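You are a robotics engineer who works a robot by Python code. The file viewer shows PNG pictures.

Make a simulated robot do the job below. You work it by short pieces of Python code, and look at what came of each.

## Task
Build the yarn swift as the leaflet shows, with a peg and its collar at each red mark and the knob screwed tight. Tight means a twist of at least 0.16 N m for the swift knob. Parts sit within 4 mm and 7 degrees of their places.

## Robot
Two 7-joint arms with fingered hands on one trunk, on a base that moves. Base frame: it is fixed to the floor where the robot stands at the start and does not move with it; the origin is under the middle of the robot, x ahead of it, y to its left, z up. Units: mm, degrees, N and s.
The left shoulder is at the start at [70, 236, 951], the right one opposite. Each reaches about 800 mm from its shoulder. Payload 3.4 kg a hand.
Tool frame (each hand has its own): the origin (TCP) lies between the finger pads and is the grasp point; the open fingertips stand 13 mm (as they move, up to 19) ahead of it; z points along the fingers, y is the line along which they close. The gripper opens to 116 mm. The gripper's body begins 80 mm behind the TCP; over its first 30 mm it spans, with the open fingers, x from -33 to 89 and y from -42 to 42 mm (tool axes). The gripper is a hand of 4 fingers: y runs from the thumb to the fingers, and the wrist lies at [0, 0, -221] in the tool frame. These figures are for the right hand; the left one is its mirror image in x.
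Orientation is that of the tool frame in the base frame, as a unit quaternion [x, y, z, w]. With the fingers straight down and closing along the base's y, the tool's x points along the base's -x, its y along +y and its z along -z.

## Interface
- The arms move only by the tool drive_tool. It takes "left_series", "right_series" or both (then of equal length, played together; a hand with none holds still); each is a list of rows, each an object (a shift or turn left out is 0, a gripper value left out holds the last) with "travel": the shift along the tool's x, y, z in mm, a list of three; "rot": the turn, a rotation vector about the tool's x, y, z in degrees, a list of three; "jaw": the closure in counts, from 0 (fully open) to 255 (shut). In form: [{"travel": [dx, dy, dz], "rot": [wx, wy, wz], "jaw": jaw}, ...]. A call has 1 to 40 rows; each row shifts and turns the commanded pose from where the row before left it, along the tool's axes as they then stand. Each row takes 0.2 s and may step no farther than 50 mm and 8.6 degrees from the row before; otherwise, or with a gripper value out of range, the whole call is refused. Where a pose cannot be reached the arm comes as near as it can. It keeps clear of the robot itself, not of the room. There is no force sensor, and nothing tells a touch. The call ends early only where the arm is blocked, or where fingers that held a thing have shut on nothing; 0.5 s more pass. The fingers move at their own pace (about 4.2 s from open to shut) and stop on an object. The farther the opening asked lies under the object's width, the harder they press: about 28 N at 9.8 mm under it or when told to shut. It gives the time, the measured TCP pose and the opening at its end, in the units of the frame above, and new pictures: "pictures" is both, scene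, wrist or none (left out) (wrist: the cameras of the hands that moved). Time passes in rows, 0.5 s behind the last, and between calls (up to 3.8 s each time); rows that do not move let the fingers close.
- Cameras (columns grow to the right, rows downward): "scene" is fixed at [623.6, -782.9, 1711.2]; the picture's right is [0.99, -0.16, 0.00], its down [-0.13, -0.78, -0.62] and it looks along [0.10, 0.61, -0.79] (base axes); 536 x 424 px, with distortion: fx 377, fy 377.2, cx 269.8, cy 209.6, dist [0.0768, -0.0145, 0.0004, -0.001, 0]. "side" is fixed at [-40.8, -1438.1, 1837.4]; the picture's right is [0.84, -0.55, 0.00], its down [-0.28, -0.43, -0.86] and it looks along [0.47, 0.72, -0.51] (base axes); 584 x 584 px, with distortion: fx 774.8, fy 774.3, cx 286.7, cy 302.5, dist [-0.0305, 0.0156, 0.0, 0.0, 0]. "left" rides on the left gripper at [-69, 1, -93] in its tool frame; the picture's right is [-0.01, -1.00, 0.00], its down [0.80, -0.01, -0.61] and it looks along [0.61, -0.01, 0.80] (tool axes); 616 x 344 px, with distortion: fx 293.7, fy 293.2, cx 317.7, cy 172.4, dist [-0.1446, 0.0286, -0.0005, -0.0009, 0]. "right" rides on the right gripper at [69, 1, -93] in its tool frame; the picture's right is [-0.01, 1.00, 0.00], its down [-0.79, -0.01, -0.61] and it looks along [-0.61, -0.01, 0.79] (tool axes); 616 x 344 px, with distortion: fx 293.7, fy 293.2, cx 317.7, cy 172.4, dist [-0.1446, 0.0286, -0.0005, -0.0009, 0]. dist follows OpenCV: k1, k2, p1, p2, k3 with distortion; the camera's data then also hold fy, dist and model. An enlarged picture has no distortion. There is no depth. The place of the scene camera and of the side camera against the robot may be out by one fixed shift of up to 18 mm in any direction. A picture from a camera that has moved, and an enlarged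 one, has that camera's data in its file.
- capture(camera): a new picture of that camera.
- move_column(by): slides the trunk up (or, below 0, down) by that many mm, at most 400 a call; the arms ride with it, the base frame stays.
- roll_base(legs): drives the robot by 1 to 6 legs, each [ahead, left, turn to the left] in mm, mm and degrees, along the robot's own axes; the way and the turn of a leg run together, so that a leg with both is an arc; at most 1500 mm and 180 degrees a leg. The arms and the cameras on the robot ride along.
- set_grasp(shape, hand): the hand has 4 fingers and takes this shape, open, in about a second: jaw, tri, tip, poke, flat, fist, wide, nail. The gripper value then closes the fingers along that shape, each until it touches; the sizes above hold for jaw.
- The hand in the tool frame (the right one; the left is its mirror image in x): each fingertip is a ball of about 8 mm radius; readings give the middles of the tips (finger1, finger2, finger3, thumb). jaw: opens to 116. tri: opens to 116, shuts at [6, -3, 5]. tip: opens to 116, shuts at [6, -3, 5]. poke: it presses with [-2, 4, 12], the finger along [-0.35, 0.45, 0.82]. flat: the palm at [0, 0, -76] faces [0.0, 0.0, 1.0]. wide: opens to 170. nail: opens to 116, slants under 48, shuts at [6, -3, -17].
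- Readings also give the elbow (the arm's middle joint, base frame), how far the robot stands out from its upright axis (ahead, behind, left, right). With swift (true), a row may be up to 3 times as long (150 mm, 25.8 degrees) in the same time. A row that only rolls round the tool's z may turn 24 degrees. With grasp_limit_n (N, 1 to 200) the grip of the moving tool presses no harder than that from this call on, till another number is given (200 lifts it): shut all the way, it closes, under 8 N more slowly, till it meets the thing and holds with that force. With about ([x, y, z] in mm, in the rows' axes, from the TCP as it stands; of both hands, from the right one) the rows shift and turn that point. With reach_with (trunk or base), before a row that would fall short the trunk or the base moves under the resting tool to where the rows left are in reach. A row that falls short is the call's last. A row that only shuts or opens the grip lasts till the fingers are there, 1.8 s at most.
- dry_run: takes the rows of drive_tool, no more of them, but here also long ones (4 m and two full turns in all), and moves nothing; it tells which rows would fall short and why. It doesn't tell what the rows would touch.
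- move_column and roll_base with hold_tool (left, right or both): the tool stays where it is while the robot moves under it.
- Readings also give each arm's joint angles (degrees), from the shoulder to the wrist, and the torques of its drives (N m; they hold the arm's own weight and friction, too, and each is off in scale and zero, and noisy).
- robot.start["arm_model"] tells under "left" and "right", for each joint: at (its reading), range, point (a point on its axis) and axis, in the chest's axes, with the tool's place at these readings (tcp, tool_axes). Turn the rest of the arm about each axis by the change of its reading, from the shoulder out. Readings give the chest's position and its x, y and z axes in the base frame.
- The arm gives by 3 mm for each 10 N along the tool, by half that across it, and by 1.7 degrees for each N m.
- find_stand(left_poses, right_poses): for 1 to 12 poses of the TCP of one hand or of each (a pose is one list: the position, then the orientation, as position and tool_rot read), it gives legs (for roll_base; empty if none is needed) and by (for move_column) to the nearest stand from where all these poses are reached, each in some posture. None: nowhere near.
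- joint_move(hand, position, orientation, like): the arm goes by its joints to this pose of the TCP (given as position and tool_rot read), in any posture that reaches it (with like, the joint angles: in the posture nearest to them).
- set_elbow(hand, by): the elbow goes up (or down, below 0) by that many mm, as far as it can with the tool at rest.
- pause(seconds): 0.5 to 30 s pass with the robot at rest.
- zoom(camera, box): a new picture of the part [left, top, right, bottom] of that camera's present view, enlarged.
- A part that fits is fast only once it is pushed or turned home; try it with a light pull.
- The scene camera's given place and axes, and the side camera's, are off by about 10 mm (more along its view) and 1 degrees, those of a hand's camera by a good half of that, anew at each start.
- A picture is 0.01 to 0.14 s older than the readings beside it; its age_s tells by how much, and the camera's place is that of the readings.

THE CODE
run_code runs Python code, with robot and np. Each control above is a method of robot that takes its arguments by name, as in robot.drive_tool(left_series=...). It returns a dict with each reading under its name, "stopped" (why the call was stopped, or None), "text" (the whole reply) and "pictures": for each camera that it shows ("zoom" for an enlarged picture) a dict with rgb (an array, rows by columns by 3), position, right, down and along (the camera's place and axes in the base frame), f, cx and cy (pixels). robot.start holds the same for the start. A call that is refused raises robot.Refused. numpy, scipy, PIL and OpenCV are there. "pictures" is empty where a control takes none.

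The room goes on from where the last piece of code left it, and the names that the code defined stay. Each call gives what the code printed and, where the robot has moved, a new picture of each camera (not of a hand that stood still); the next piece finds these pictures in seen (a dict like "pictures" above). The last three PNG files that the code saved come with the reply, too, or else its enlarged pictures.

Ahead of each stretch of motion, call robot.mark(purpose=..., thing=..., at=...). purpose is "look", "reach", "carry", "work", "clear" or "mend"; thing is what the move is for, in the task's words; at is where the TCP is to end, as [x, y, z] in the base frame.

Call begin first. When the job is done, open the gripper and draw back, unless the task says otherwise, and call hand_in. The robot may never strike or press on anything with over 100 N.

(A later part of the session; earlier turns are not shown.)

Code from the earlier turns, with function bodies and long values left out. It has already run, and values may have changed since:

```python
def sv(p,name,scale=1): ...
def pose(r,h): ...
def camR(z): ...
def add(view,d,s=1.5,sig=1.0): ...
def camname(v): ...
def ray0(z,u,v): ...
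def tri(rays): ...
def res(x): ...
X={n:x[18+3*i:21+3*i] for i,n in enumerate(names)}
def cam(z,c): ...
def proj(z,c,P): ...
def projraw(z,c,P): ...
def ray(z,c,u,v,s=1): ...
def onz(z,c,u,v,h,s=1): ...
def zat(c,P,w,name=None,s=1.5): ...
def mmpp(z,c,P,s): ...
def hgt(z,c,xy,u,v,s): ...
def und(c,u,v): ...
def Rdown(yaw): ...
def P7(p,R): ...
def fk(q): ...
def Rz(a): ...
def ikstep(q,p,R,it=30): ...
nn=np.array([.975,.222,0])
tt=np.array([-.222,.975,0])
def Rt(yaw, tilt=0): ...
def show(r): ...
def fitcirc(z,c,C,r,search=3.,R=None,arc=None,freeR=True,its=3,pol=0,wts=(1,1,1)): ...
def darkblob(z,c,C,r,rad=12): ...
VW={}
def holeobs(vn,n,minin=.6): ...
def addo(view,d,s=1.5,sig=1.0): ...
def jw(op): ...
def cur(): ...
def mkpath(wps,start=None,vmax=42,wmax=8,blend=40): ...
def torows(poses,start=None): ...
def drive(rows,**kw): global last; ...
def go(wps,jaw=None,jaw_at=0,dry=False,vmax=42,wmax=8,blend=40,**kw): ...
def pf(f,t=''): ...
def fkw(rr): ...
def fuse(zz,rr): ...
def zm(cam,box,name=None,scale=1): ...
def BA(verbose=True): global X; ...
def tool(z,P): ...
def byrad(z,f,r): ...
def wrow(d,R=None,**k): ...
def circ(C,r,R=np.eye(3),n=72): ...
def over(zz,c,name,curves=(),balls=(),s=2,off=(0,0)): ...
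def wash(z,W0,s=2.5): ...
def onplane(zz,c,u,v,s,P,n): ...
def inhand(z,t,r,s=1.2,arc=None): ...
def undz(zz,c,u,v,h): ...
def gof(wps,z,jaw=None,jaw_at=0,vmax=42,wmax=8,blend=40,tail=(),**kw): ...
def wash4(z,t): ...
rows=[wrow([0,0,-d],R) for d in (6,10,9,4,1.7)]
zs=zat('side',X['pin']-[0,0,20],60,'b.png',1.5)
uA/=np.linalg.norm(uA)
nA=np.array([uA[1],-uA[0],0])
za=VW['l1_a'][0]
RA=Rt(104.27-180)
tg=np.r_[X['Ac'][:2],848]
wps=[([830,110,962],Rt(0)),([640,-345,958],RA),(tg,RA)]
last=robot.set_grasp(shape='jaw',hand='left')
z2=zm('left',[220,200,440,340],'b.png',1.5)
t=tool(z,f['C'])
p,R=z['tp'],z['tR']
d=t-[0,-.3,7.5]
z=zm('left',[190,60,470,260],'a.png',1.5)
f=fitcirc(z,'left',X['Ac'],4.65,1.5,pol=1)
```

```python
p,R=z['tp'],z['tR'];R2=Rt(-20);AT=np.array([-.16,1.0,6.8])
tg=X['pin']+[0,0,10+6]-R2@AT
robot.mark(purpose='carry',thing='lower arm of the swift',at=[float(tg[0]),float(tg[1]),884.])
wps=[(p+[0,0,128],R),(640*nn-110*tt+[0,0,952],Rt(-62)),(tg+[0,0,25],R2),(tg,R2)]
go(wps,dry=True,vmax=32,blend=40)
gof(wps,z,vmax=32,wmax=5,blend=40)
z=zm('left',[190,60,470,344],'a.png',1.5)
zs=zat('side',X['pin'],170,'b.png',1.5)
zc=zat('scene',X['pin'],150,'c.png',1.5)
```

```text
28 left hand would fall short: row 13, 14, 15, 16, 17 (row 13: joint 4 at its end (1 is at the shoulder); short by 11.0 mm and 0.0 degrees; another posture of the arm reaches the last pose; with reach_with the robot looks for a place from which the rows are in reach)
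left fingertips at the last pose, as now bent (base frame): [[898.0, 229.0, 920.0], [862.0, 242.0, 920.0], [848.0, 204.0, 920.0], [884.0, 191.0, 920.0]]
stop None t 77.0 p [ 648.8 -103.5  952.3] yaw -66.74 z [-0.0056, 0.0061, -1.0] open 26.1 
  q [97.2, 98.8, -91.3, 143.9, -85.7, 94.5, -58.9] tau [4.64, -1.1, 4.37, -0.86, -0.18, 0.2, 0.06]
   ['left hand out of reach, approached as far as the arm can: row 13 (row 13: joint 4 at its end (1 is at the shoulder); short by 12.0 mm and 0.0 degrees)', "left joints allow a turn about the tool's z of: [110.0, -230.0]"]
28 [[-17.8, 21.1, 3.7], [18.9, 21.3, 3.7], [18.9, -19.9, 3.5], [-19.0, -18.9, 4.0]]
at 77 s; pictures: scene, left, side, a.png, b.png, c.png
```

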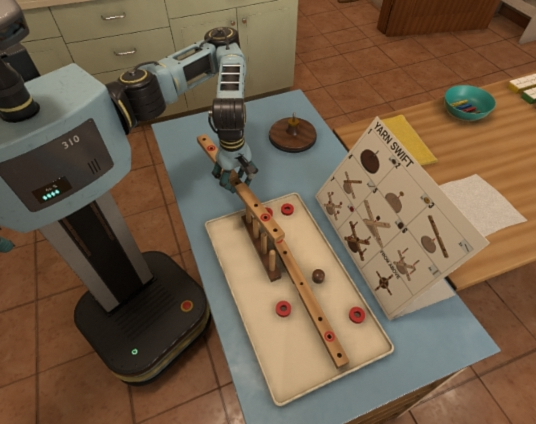

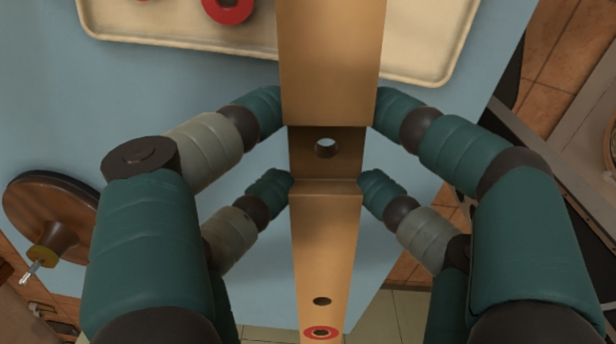

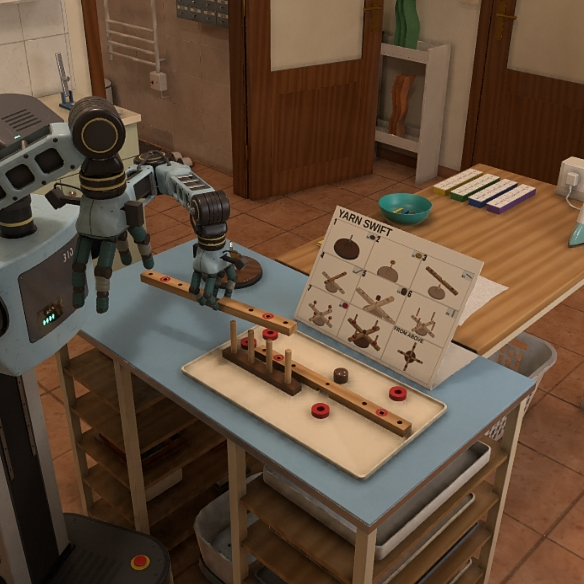

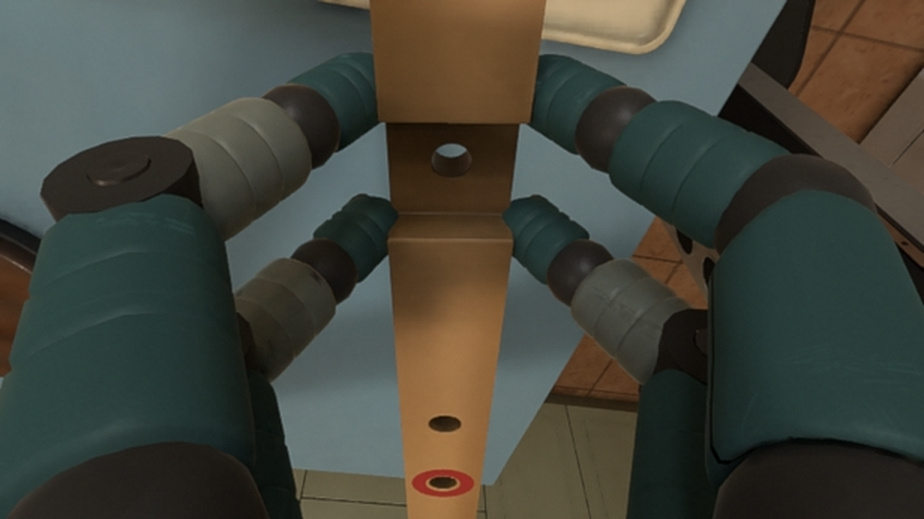

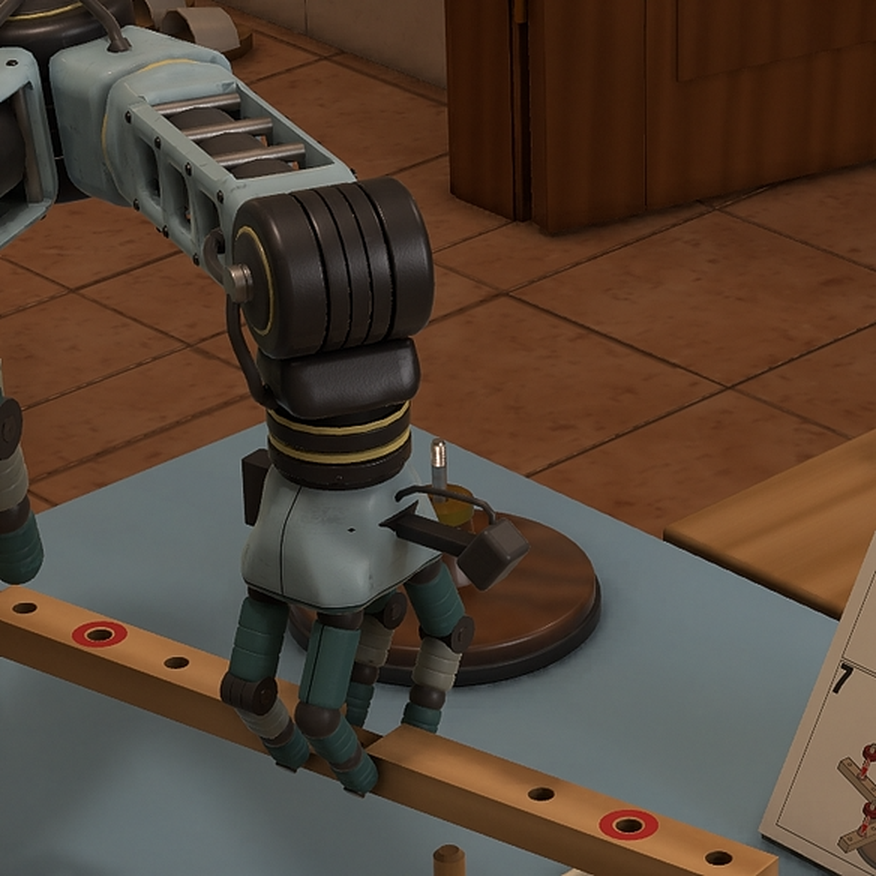

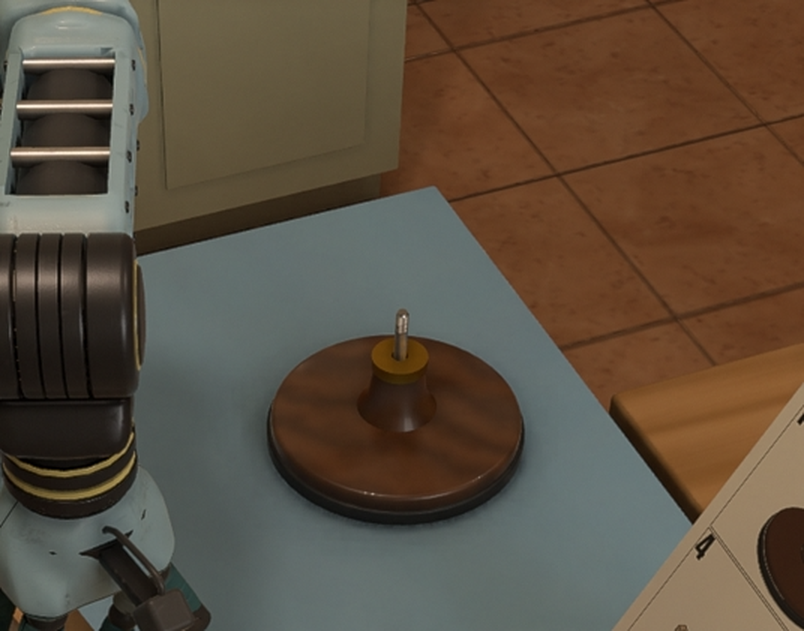

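```python
def gof(wps,z,jaw=None,jaw_at=0,vmax=42,wmax=8,blend=40,tail=(),**kw):
    st=(z['tp'],z['tR']);rows=torows(mkpath(wps,start=st,vmax=vmax,wmax=wmax,blend=blend),start=st)
    if jaw is not None: rows[min(jaw_at,len(rows)-1)]['jaw']=jaw
    txt=robot.dry_run(left_series=rows)['text']
    if not txt.startswith('every row is in reach'): raise RuntimeError(txt)
    drive(rows+list(tail),**kw);print(len(rows),last['left_fingertips'])
wps=[(790*nn-70*tt+[0,0,950],Rt(-60)),(tg+[0,0,20],R2),(tg+[0,0,2],R2)]
gof(wps,z,vmax=32,wmax=5,blend=30)
z=zm('left',[190,60,470,344],'a.png',1.5)
zs=zat('side',X['pin'],170,'b.png',1.5)
zc=zat('scene',X['pin'],150,'c.png',1.5)
print(tg,z['tp'])
```

```text
stop None t 81.4 p [871.1 217.6 926.7] yaw -20.28 z [-0.0007, -0.0039, -1.0] open 26.8 
  q [97.9, 123.0, -92.9, 85.4, -94.4, 93.3, -95.4] tau [-1.6, -1.18, 6.11, -0.27, -0.24, 0.11, 0.06]
   ["left joints allow a turn about the tool's z of: [70.0, -270.0]"]
19 [[-17.8, 21.1, 3.7], [18.9, 21.3, 3.7], [18.9, -19.9, 3.5], [-19.0, -18.9, 4.0]]
[872.72 216.85 924.13] [871.1  217.55 926.05]
at 81 s; pictures: scene, left, side, a.png, b.png, c.png
```

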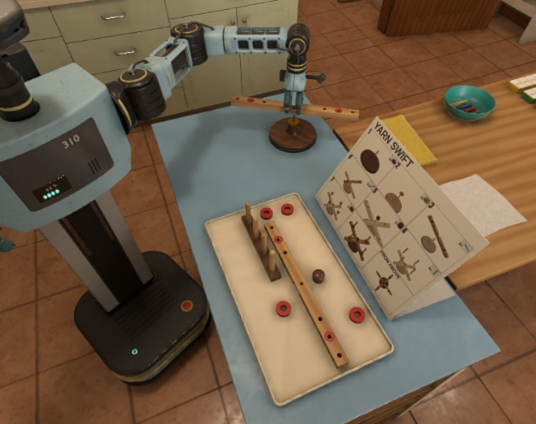

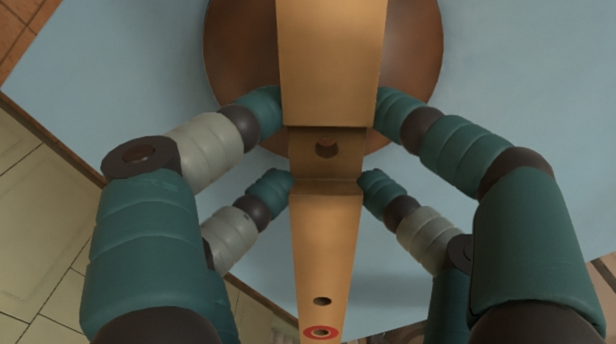

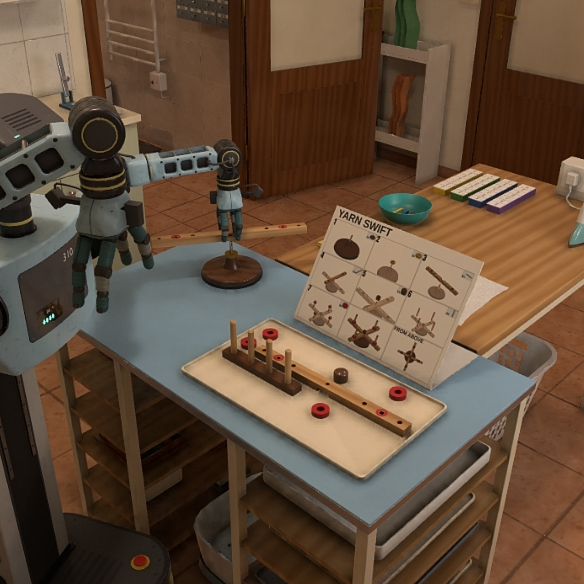

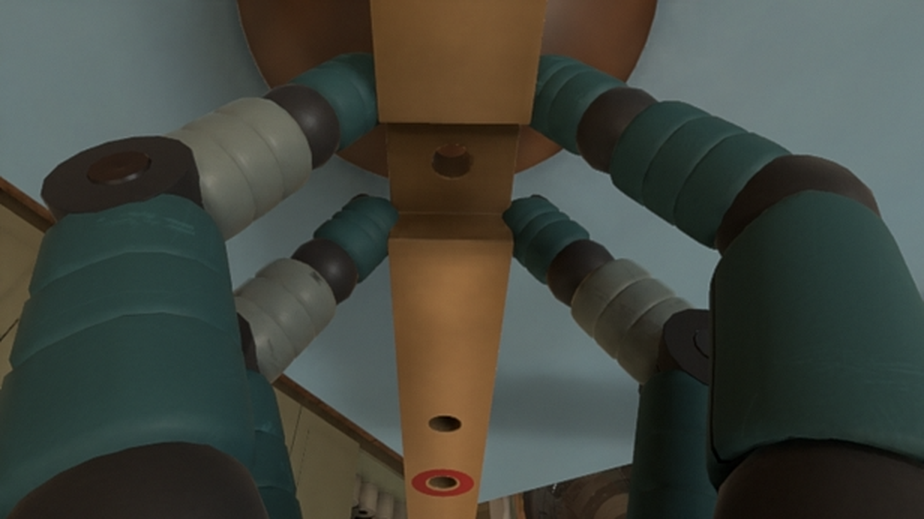

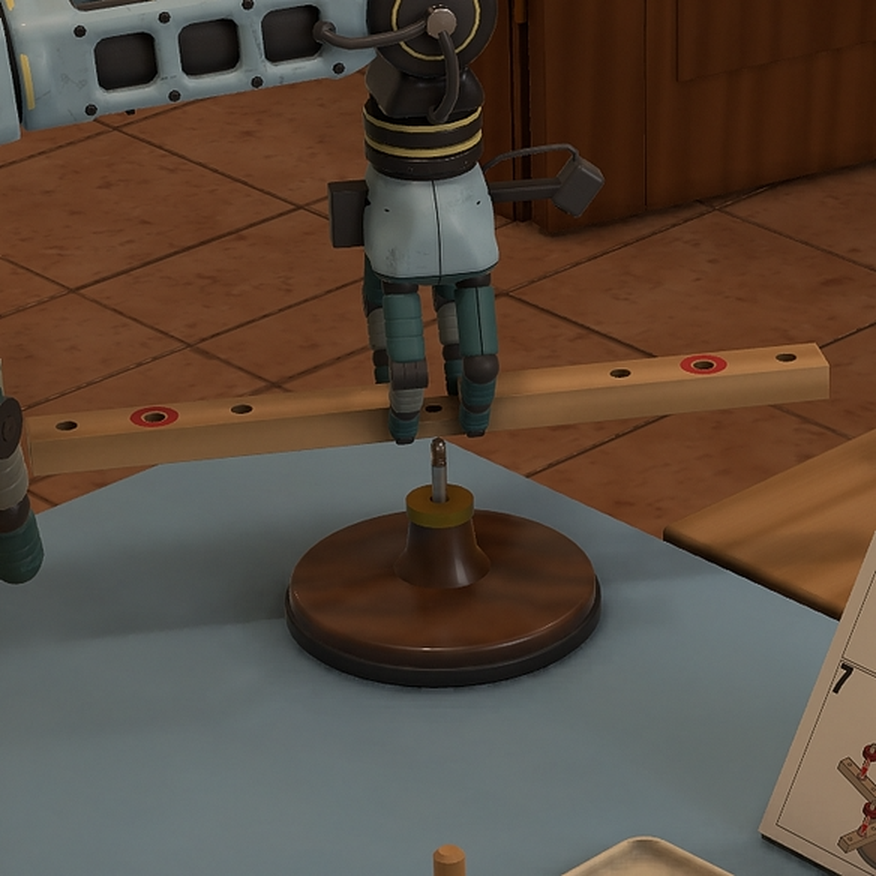

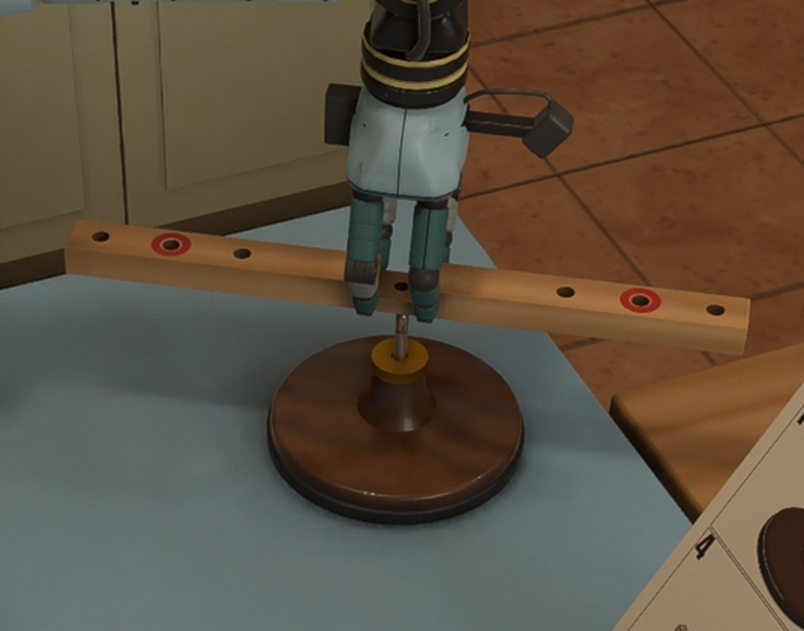

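```python
def discy(yaw,arcs=((50,110),(250,310))):
    zz=zm('left',[170,0,480,175])
    f=fitcirc(zz,'left',np.r_[X['pin'][:2],820],80,3,arc=[(yaw+a,yaw+b) for a,b in arcs]);pf(f,'disc')
    return f['C']
def holefix(P,r,name=None):
    out=[]
    for c,w in (('side',60),('scene',55)):
        zz=zat(c,P,w);f=fitcirc(zz,c,darkblob(zz,c,P,r,5),r,1,pol=1);pf(f,c);out.append((zz,c,f))
    T=tri([ray(zz,c,*f['uv']) for zz,c,f in out]);print('tri',T);return out
zh=zm('left',[250,100,400,190]);C=zh['tp']+zh['tR']@AT
f=fitcirc(zh,'left',C,4.65,1,R=zh['tR'],pol=1);pf(f,'hand');H=f['C'];print(tool(zh,H))
D=discy(-20,((70,115),(245,290)));print('disc-hole in tool',zh['tR'].T@np.r_[(D-H)[:2],0])
o=holefix(H,4.65);print([zh['tR'].T@np.r_[(X['pin']-f['C'])[:2],0] for _,_,f in o])
```

```text
hand (array([871.49, 218.46, 919.25]), 4.63, 0.91)
[-0.05  1.01  6.8 ]
disc (array([873.85, 216.77, 820.  ]), 80.99, 0.93)
disc-hole in tool [-2.8  -0.77  0.  ]
side (array([872.5 , 220.21, 919.25]), 4.55, 0.97)
scene (array([872.12, 219.66, 919.25]), 4.53, 0.98)
tri [872.03 219.2  919.68]
[array([-1.53, -2.07,  0.01]), array([-1.69, -1.43,  0.01])]
at 81 s; pictures: 199_zoom.png, 200_zoom.png, 201_zoom.png
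```

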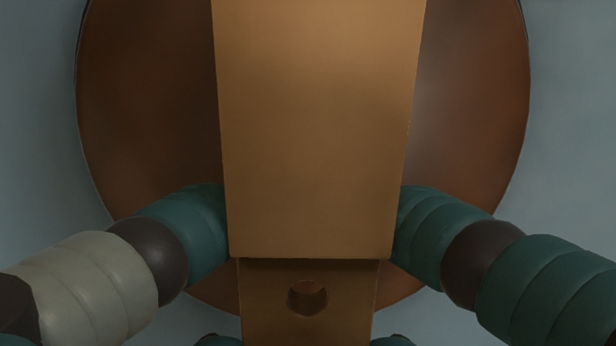

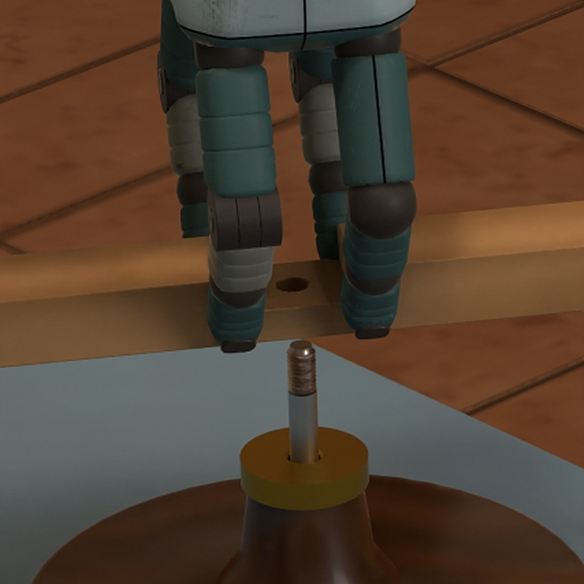

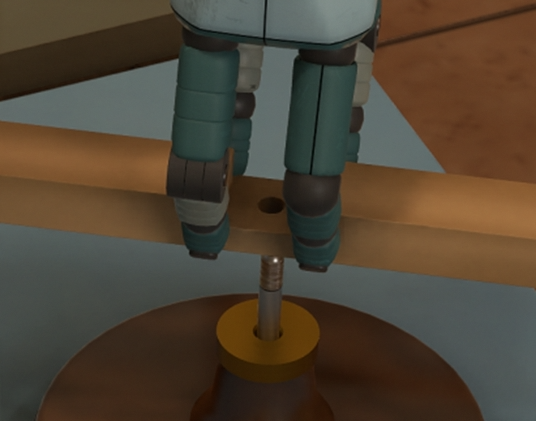

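```python
R=z['tR']
rows=[wrow([0,0,-d],R) for d in (2.5,3,3,3,4.5)];rows[0]['travel'][0]-=1.6;rows[0]['travel'][1]-=.85
drive(rows)
z=zm('left',[190,60,470,344],'a.png',1.5)
H=z['tp']+z['tR']@AT;print(H)
o=holefix(H,4.65);print([z['tR'].T@np.r_[(X['pin']-f['C'])[:2],0] for _,_,f in o]);sv(o[0][0],'b.png',1.5)
```

```text
stop None t 82.7 p [872.7 218.2 909.5] yaw -20.28 z [-0.0007, -0.0039, -1.0] open 26.8 
  q [97.8, 122.9, -95.7, 85.1, -94.1, 90.5, -95.5] tau [-1.62, -1.24, 5.74, -0.23, -0.14, 0.09, -0.03]
   ["left joints allow a turn about the tool's z of: [70.0, -270.0]"]
[872.83 218.22 902.54]
side (array([873.99, 220.77, 902.54]), 4.64, 0.66)
scene (array([876.86, 221.77, 902.54]), 4.44, 0.6)
tri [878.14 227.77 898.23]
[array([-0.33, -3.11,  0.01]), array([ 2.02, -5.05,  0.02])]
at 83 s; pictures: scene, left, side, a.png, b.png
```

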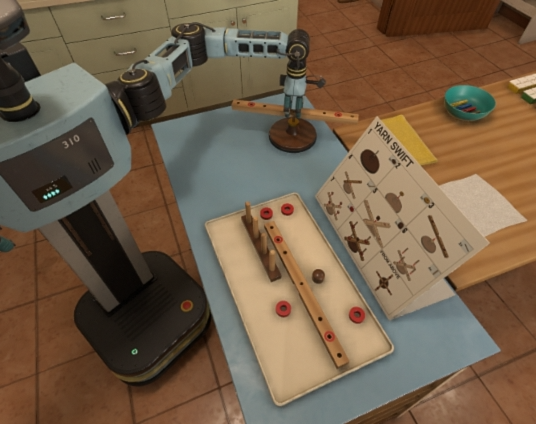

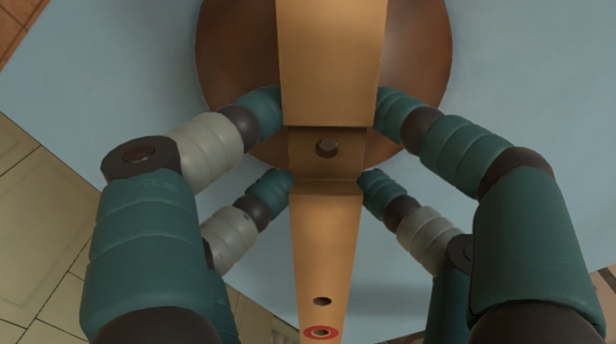

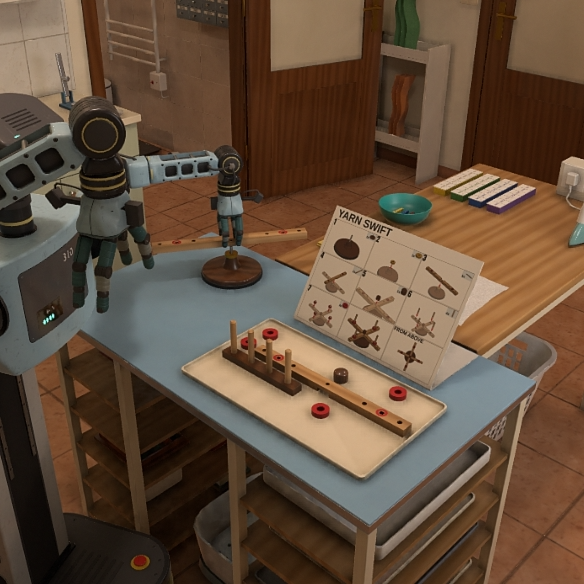

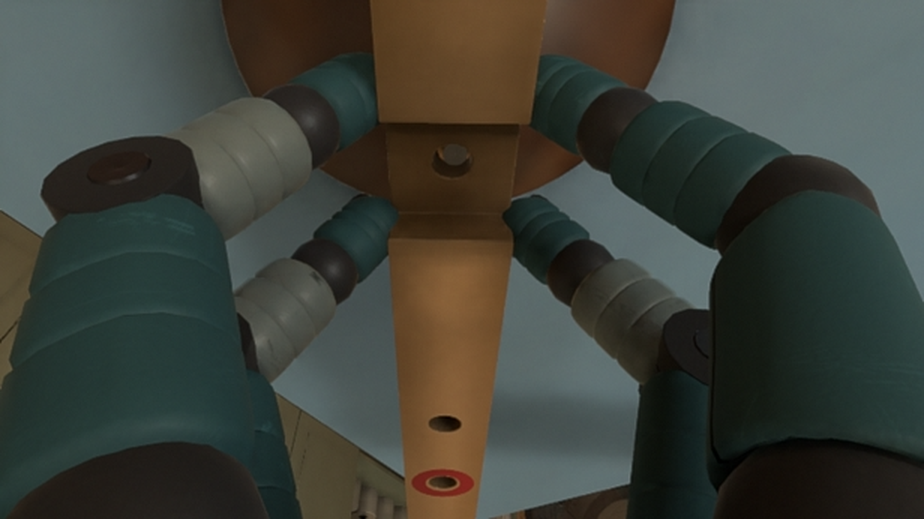

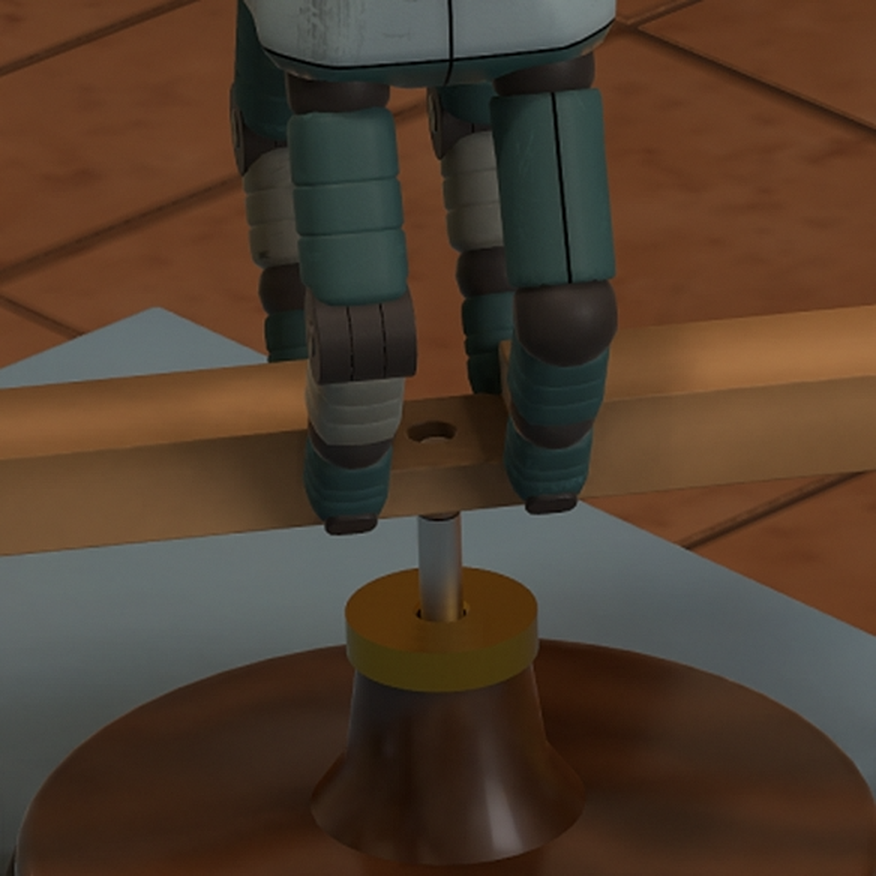

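```python
R=z['tR']
rows=[wrow([0,0,-d],R) for d in (5,9,7.5,3.5,1.7)];rows[0]['travel'][0]-=.4;rows[0]['travel'][1]-=.4
drive(rows)
robot.mark(purpose='clear',thing='lower arm of the swift',at=[873.,217.,940.])
drive([dict(jaw=jw(42))]+[wrow([0,0,d],R) for d in (8,18,20,10)])
z=zm('left',[190,20,470,344],'a.png',1.5)
zs=zat('side',X['pin'],170,'b.png',1.5)
zc=zat('scene',X['pin'],150,'c.png',1.5)
def dirv(a): return np.array([np.cos(np.radians(a)),np.sin(np.radians(a)),0])
HUB=np.r_[X['pin'][:2],887.]
def redmark(a,c='scene',h=887.):
    P=np.r_[HUB[:2],h]+145*dirv(a);zz=zat(c,P,55 if c!='left' else 150)
    f=fitcirc(zz,c,darkblob(zz,c,P,5.5,14),12,1.2);pf(f,'red %s %g'%(c,a))
    d=f['C']-HUB;print('   angle %.2f dist %.2f'%(np.degrees(np.arctan2(d[1],d[0])),np.linalg.norm(d[:2])));return f['C']
a=redmark(-20);b=redmark(160);print(np.degrees(np.arctan2(*(a-b)[1::-1])),(a+b)/2)
```

```text
stop None t 84.5 p [872.2 216.3 882.3] yaw -20.28 z [0.0036, -0.0027, -1.0] open 26.8 
  q [101.3, 122.9, -102.0, 84.6, -95.7, 86.6, -95.4] tau [-1.18, -2.26, 5.94, -0.1, -0.03, -0.13, 0.05]
   ["left joints allow a turn about the tool's z of: [70.0, -270.0]"]
stop None t 86.6 p [875.2 216.9 939. ] yaw -20.28 z [0.0056, -0.003, -1.0] open 41.3 
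  q [100.0, 122.5, -91.9, 85.0, -95.8, 95.6, -95.6] tau [-1.12, -2.12, 5.5, -0.5, -0.18, 0.26, 0.04]
   ["left joints allow a turn about the tool's z of: [70.0, -270.0]"]
red scene -20 (array([1009.65,  166.44,  887.  ]), 12.37, 1.0)
   angle -20.61 dist 145.76
red scene 160 (array([737.69, 267.41, 887.  ]), 12.38, 1.0)
   angle 159.87 dist 144.34
-20.3695186701978 [873.67 216.92 887.  ]
at 87 s; pictures: scene, left, side, a.png, b.png, c.png
```

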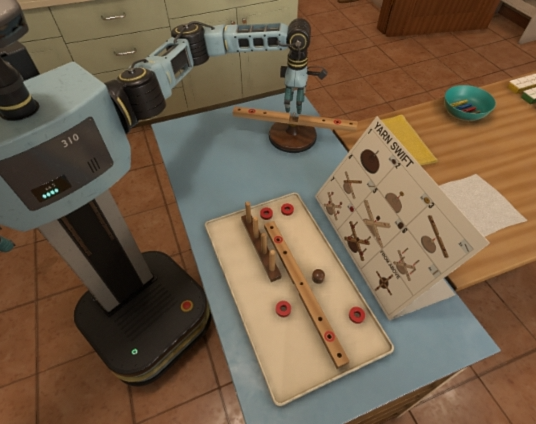

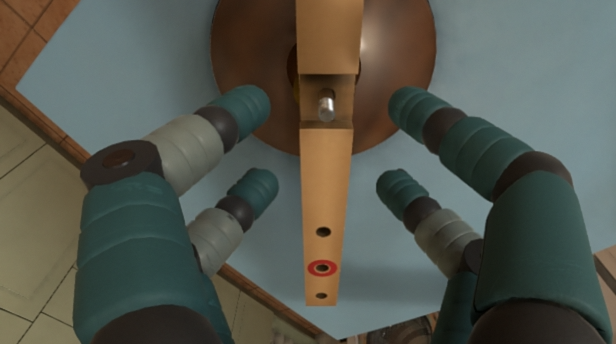

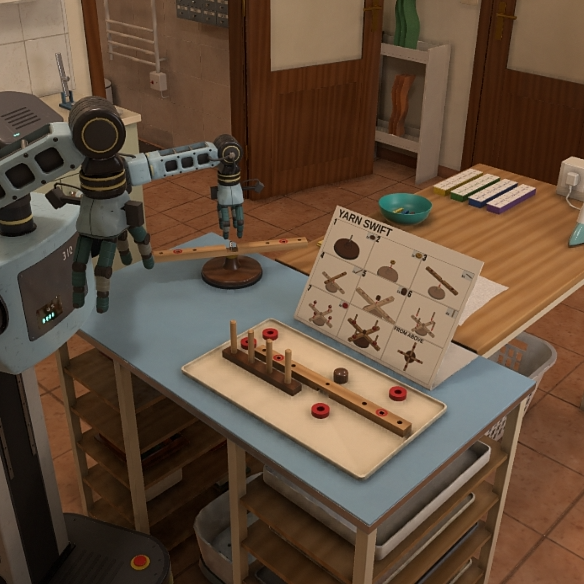

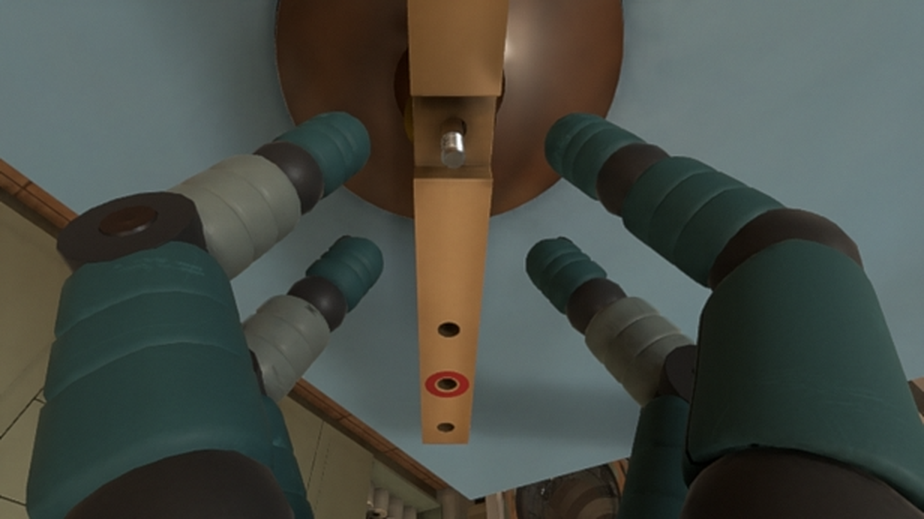

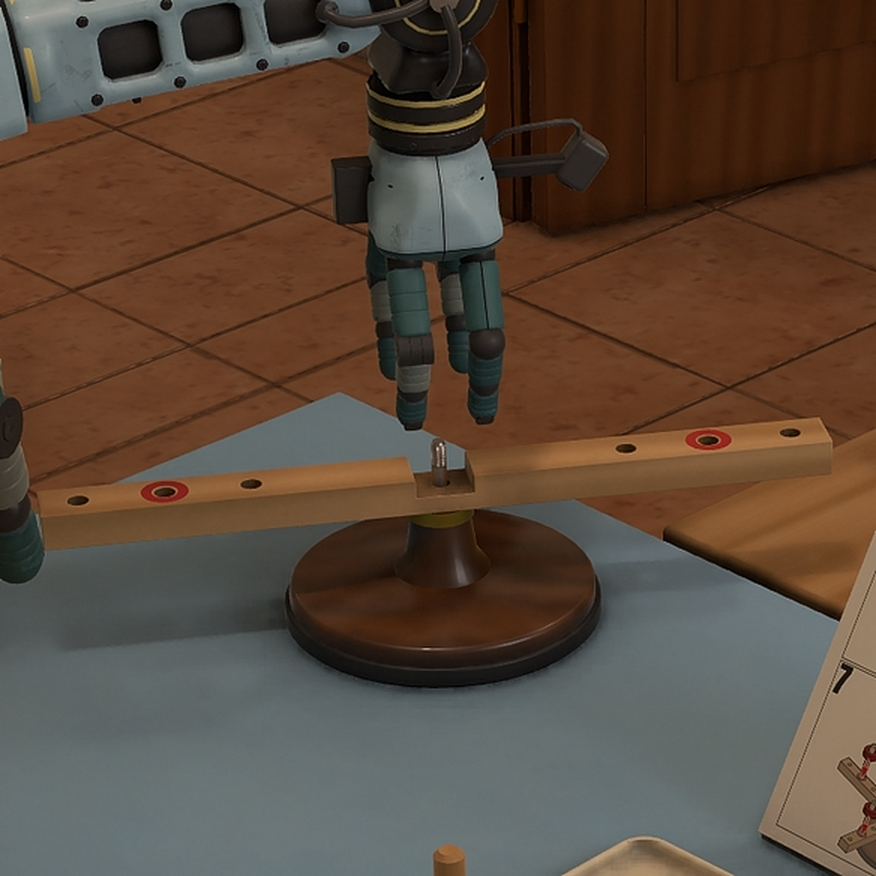

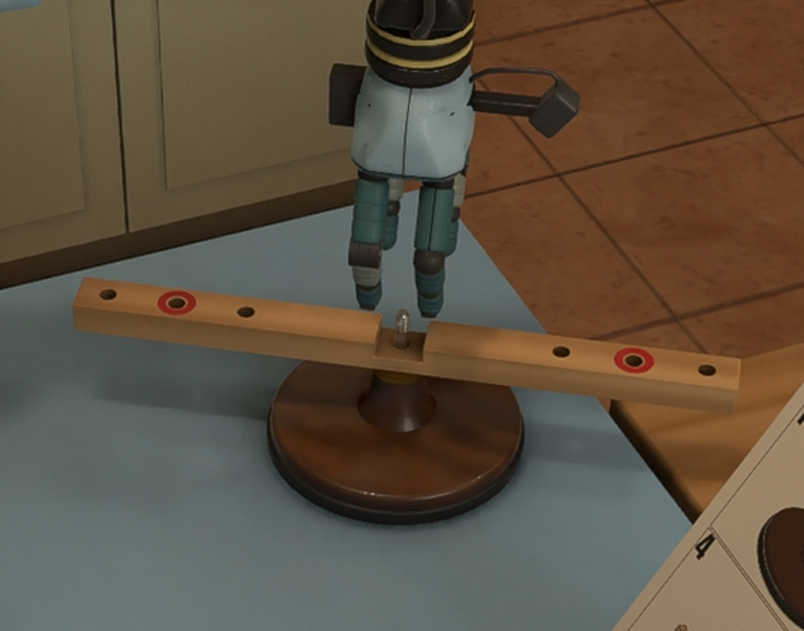

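```python
uB=(X['B1']-X['B6']);uB/=np.linalg.norm(uB);yB=np.degrees(np.arctan2(uB[1],uB[0]));print(yB)
RB=Rt(yB);tg=np.r_[(X['Bc']-46*uB)[:2],850]
robot.mark(purpose='reach',thing='upper arm of the swift',at=[float(tg[0]),float(tg[1]),820.])
gof([([850,110,950],Rt(5)),(tg+uB*25+[0,0,85],RB),(tg,RB)],z,jaw=jw(38),blend=50,grasp_limit_n=24)
z=zm('left',[190,0,470,260],'a.png',1.5);VW['l5']=(z,'left','s5')
for n in ('Bc','B4','B5'): holeobs('l5',n)
print([tool(z,X[n]) for n in ('Bc','B4','B5')])
zc=zat('side',tg,97,'c.png',1.5)
```

```text
104.19830638129012
stop None t 92.1 p [ 791.5 -407.6  850. ] yaw 104.06 z [-0.0044, 0.0009, -1.0] open 38.5 
  q [84.8, 26.0, -97.2, 47.9, -87.1, 79.7, 88.5] tau [21.16, 0.29, 3.65, -0.91, -0.14, 0.25, 0.04]
   ["left joints allow a turn about the tool's z of: [260.0, -80.0]"]
21 [[-18.7, 26.5, 4.4], [18.8, 26.6, 3.7], [19.3, -27.3, 3.7], [-18.4, -26.6, 4.7]]
l5 Bc [-1.21 -0.69] 4.77 0.93
l5 B4 [-1.29 -0.14] 5.52 1.0
l5 B5 fail (np.float64(5.2150169309996395), np.float64(0.5888888888888889))
[array([-47.47,  -1.87,  25.39]), array([52.56, -2.04, 25.26]), array([97.54, -2.07, 25.21])]
at 92 s; pictures: scene, left, side, a.png, c.png
```

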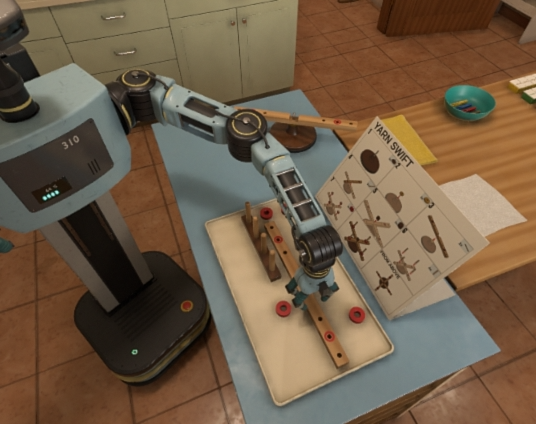

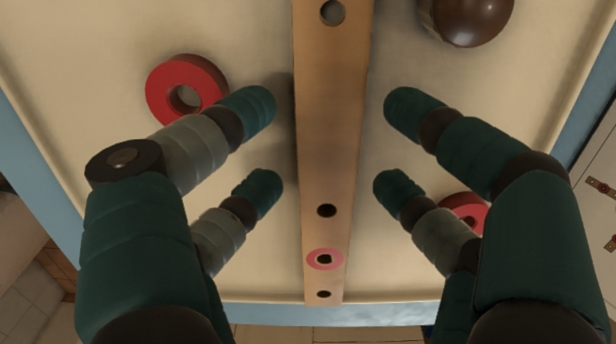

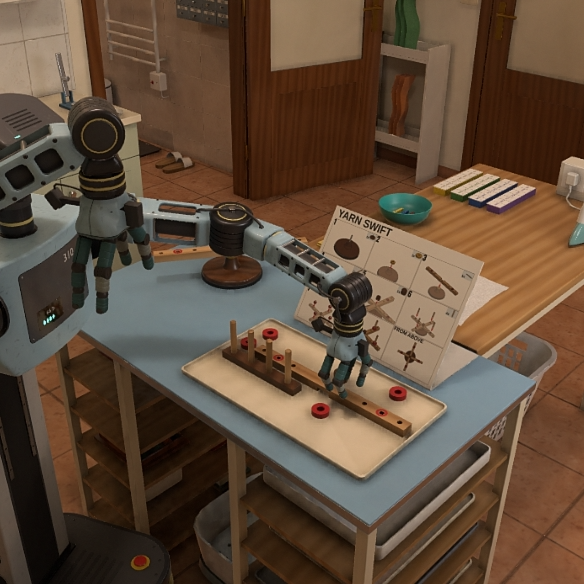

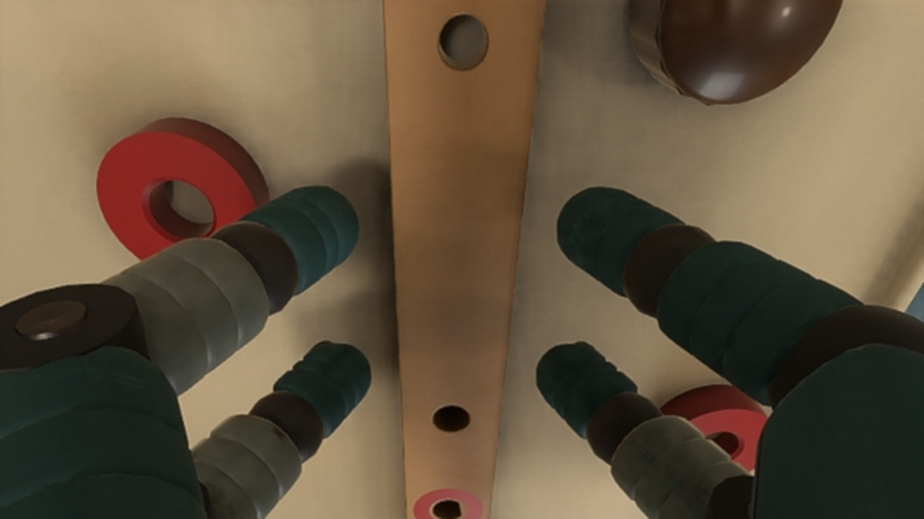

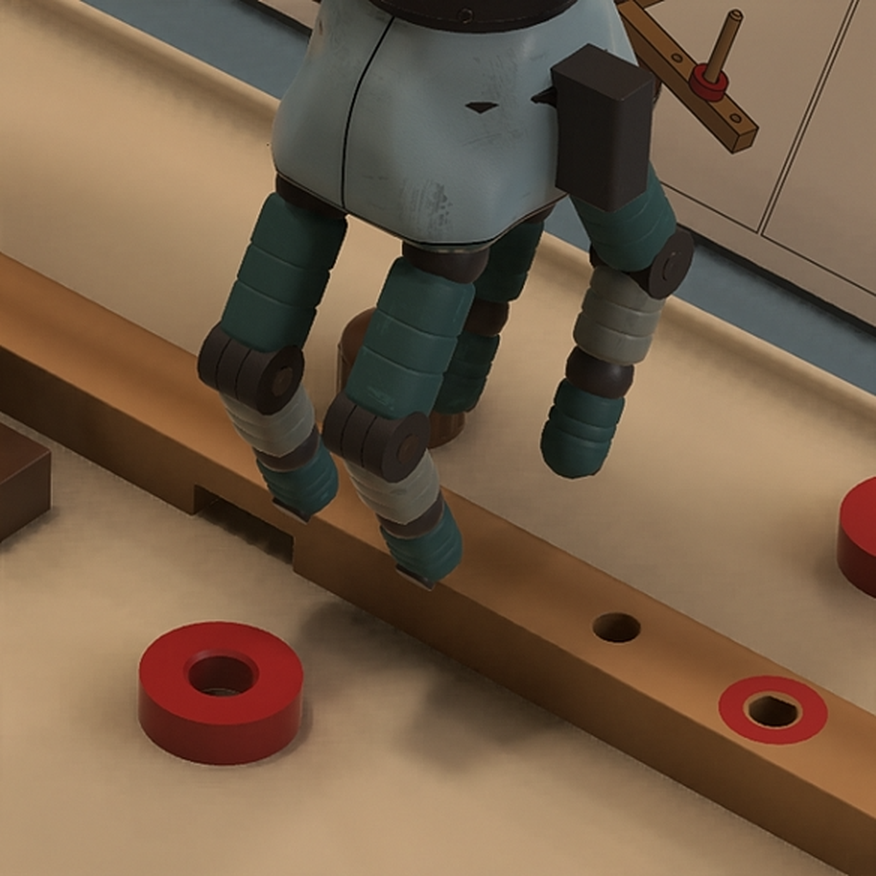

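```python
f=fitcirc(z,'left',X['Bc']+[-1.2,-.7,0],4.65,1,pol=1);t=tool(z,f['C']);print(t)
zc3=zm('left',[130,40,250,120]);f=fitcirc(zc3,'left',X['C3'],19,1.8,arc=[(120,290)]);pf(f,'C3');print(X['C3'])
p,R=z['tp'],z['tR'];d=t-[-46,0,-3.6];print(d)
gof([(p+R@[d[0],d[1],10],R),(p+R@d,R)],z,vmax=12,blend=5,tail=[dict(jaw=255),dict()],grasp_limit_n=24)
z=zm('left',[190,0,470,300],'a.png',1.5)
for n,r_ in(('Bc',4.65),('B4',5.5)):
    f=fitcirc(z,'left',darkblob(z,'left',X[n],r_,5),r_,1.2,pol=1);pf(f);print(tool(z,f['C']))
```

```text
[-47.1   -0.54  25.39]
C3 (array([ 723.17, -415.98,  815.9 ]), 19.01, 0.63)
[ 724.76 -414.73  815.9 ]
[-1.1  -0.54 28.99]
stop None t 94.7 p [ 790.7 -406.8  818.6] yaw 104.06 z [-0.0044, 0.0009, -1.0] open 26.9 
  q [81.6, 24.5, -97.6, 45.1, -87.6, 76.7, 87.3] tau [21.51, 0.18, 3.76, -0.87, -0.16, 0.18, 0.0]
   ["left joints allow a turn about the tool's z of: [260.0, -80.0]"]
5 [[-19.3, 19.4, 4.3], [18.8, 19.3, 3.8], [18.4, -19.9, 3.8], [-19.3, -18.3, 4.2]]
 (array([ 778.28, -363.43,  824.22]), 4.8, 0.98)
[-45.87   0.65  -5.15]
 (array([ 802.45, -460.3 ,  824.23]), 5.56, 1.0)
[53.97  0.71 -5.33]
at 95 s; pictures: scene, left, side, a.png
```

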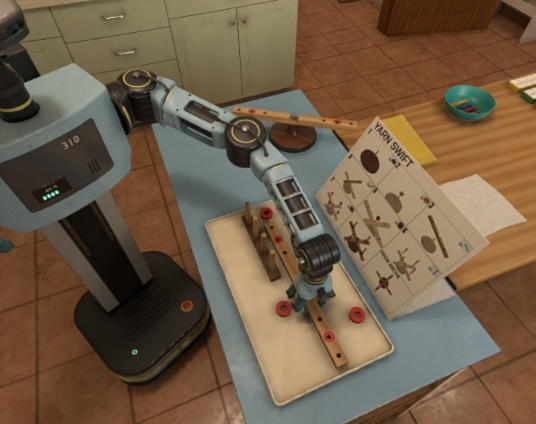

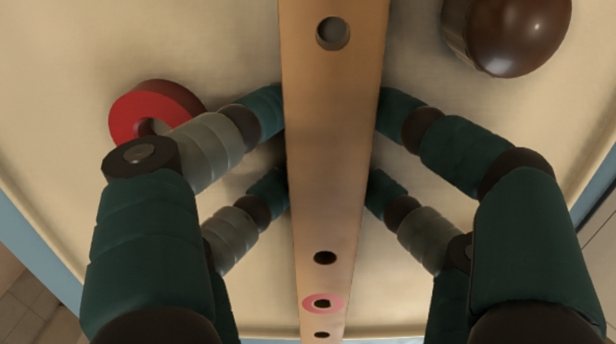

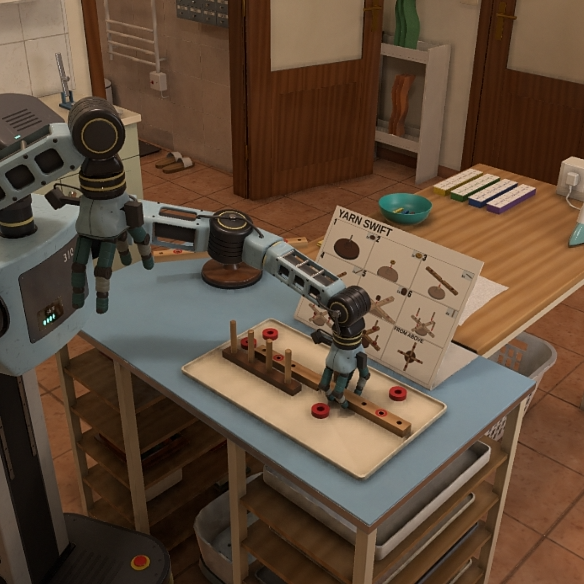

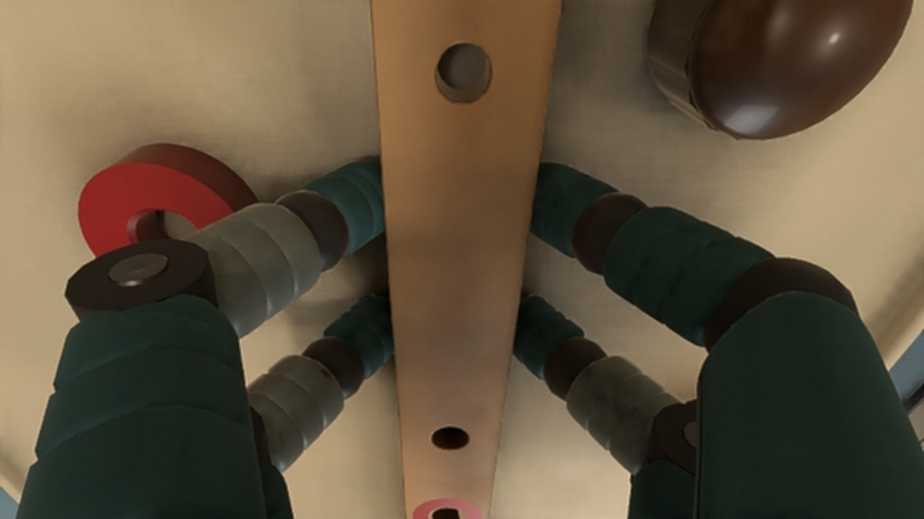

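```python
a=redmark(-20);b=redmark(160) if False else None
p,R=z['tp'],z['tR'];R2=Rt(69.63);BT=np.array([-45.9,.65,-5.])
tg=X['pin']+[0,0,10+9]-R2@BT
robot.mark(purpose='carry',thing='upper arm of the swift',at=[float(tg[0]),float(tg[1]),882.])
wps=[(p+[0,0,125],R),(735*nn-270*tt+[0,0,946],Rt(98)),(tg+[0,0,22],R2),(tg,R2)]
gof(wps,z,vmax=32,wmax=5,blend=40)
z=zm('left',[190,0,470,300],'a.png',1.5)
zh=zm('left',[270,0,390,68],'b.png',1.5)
zs=zat('side',X['pin'],170,'c.png',1.5)
print(tg,z['tp'])
```

```text
red scene -20 (array([1009.65,  166.43,  887.  ]), 12.38, 1.0)
   angle -20.61 dist 145.76
stop None t 100.7 p [857.3 177.9 912.6] yaw 69.73 z [0.0033, 0.0023, -1.0] open 27.0 
  q [101.2, 124.4, -97.2, 94.8, -96.3, 92.5, 2.8] tau [-1.24, -2.31, 5.83, -0.15, -0.3, 0.14, 0.03]
   ["left joints allow a turn about the tool's z of: [170.0, -170.0]"]
25 [[-19.3, 19.4, 4.3], [18.8, 19.3, 3.8], [18.4, -19.9, 3.8], [-19.3, -18.3, 4.2]]
[857.85 174.48 915.33] [856.62 177.06 913.22]
at 101 s; pictures: scene, left, side, a.png, b.png, c.png
```

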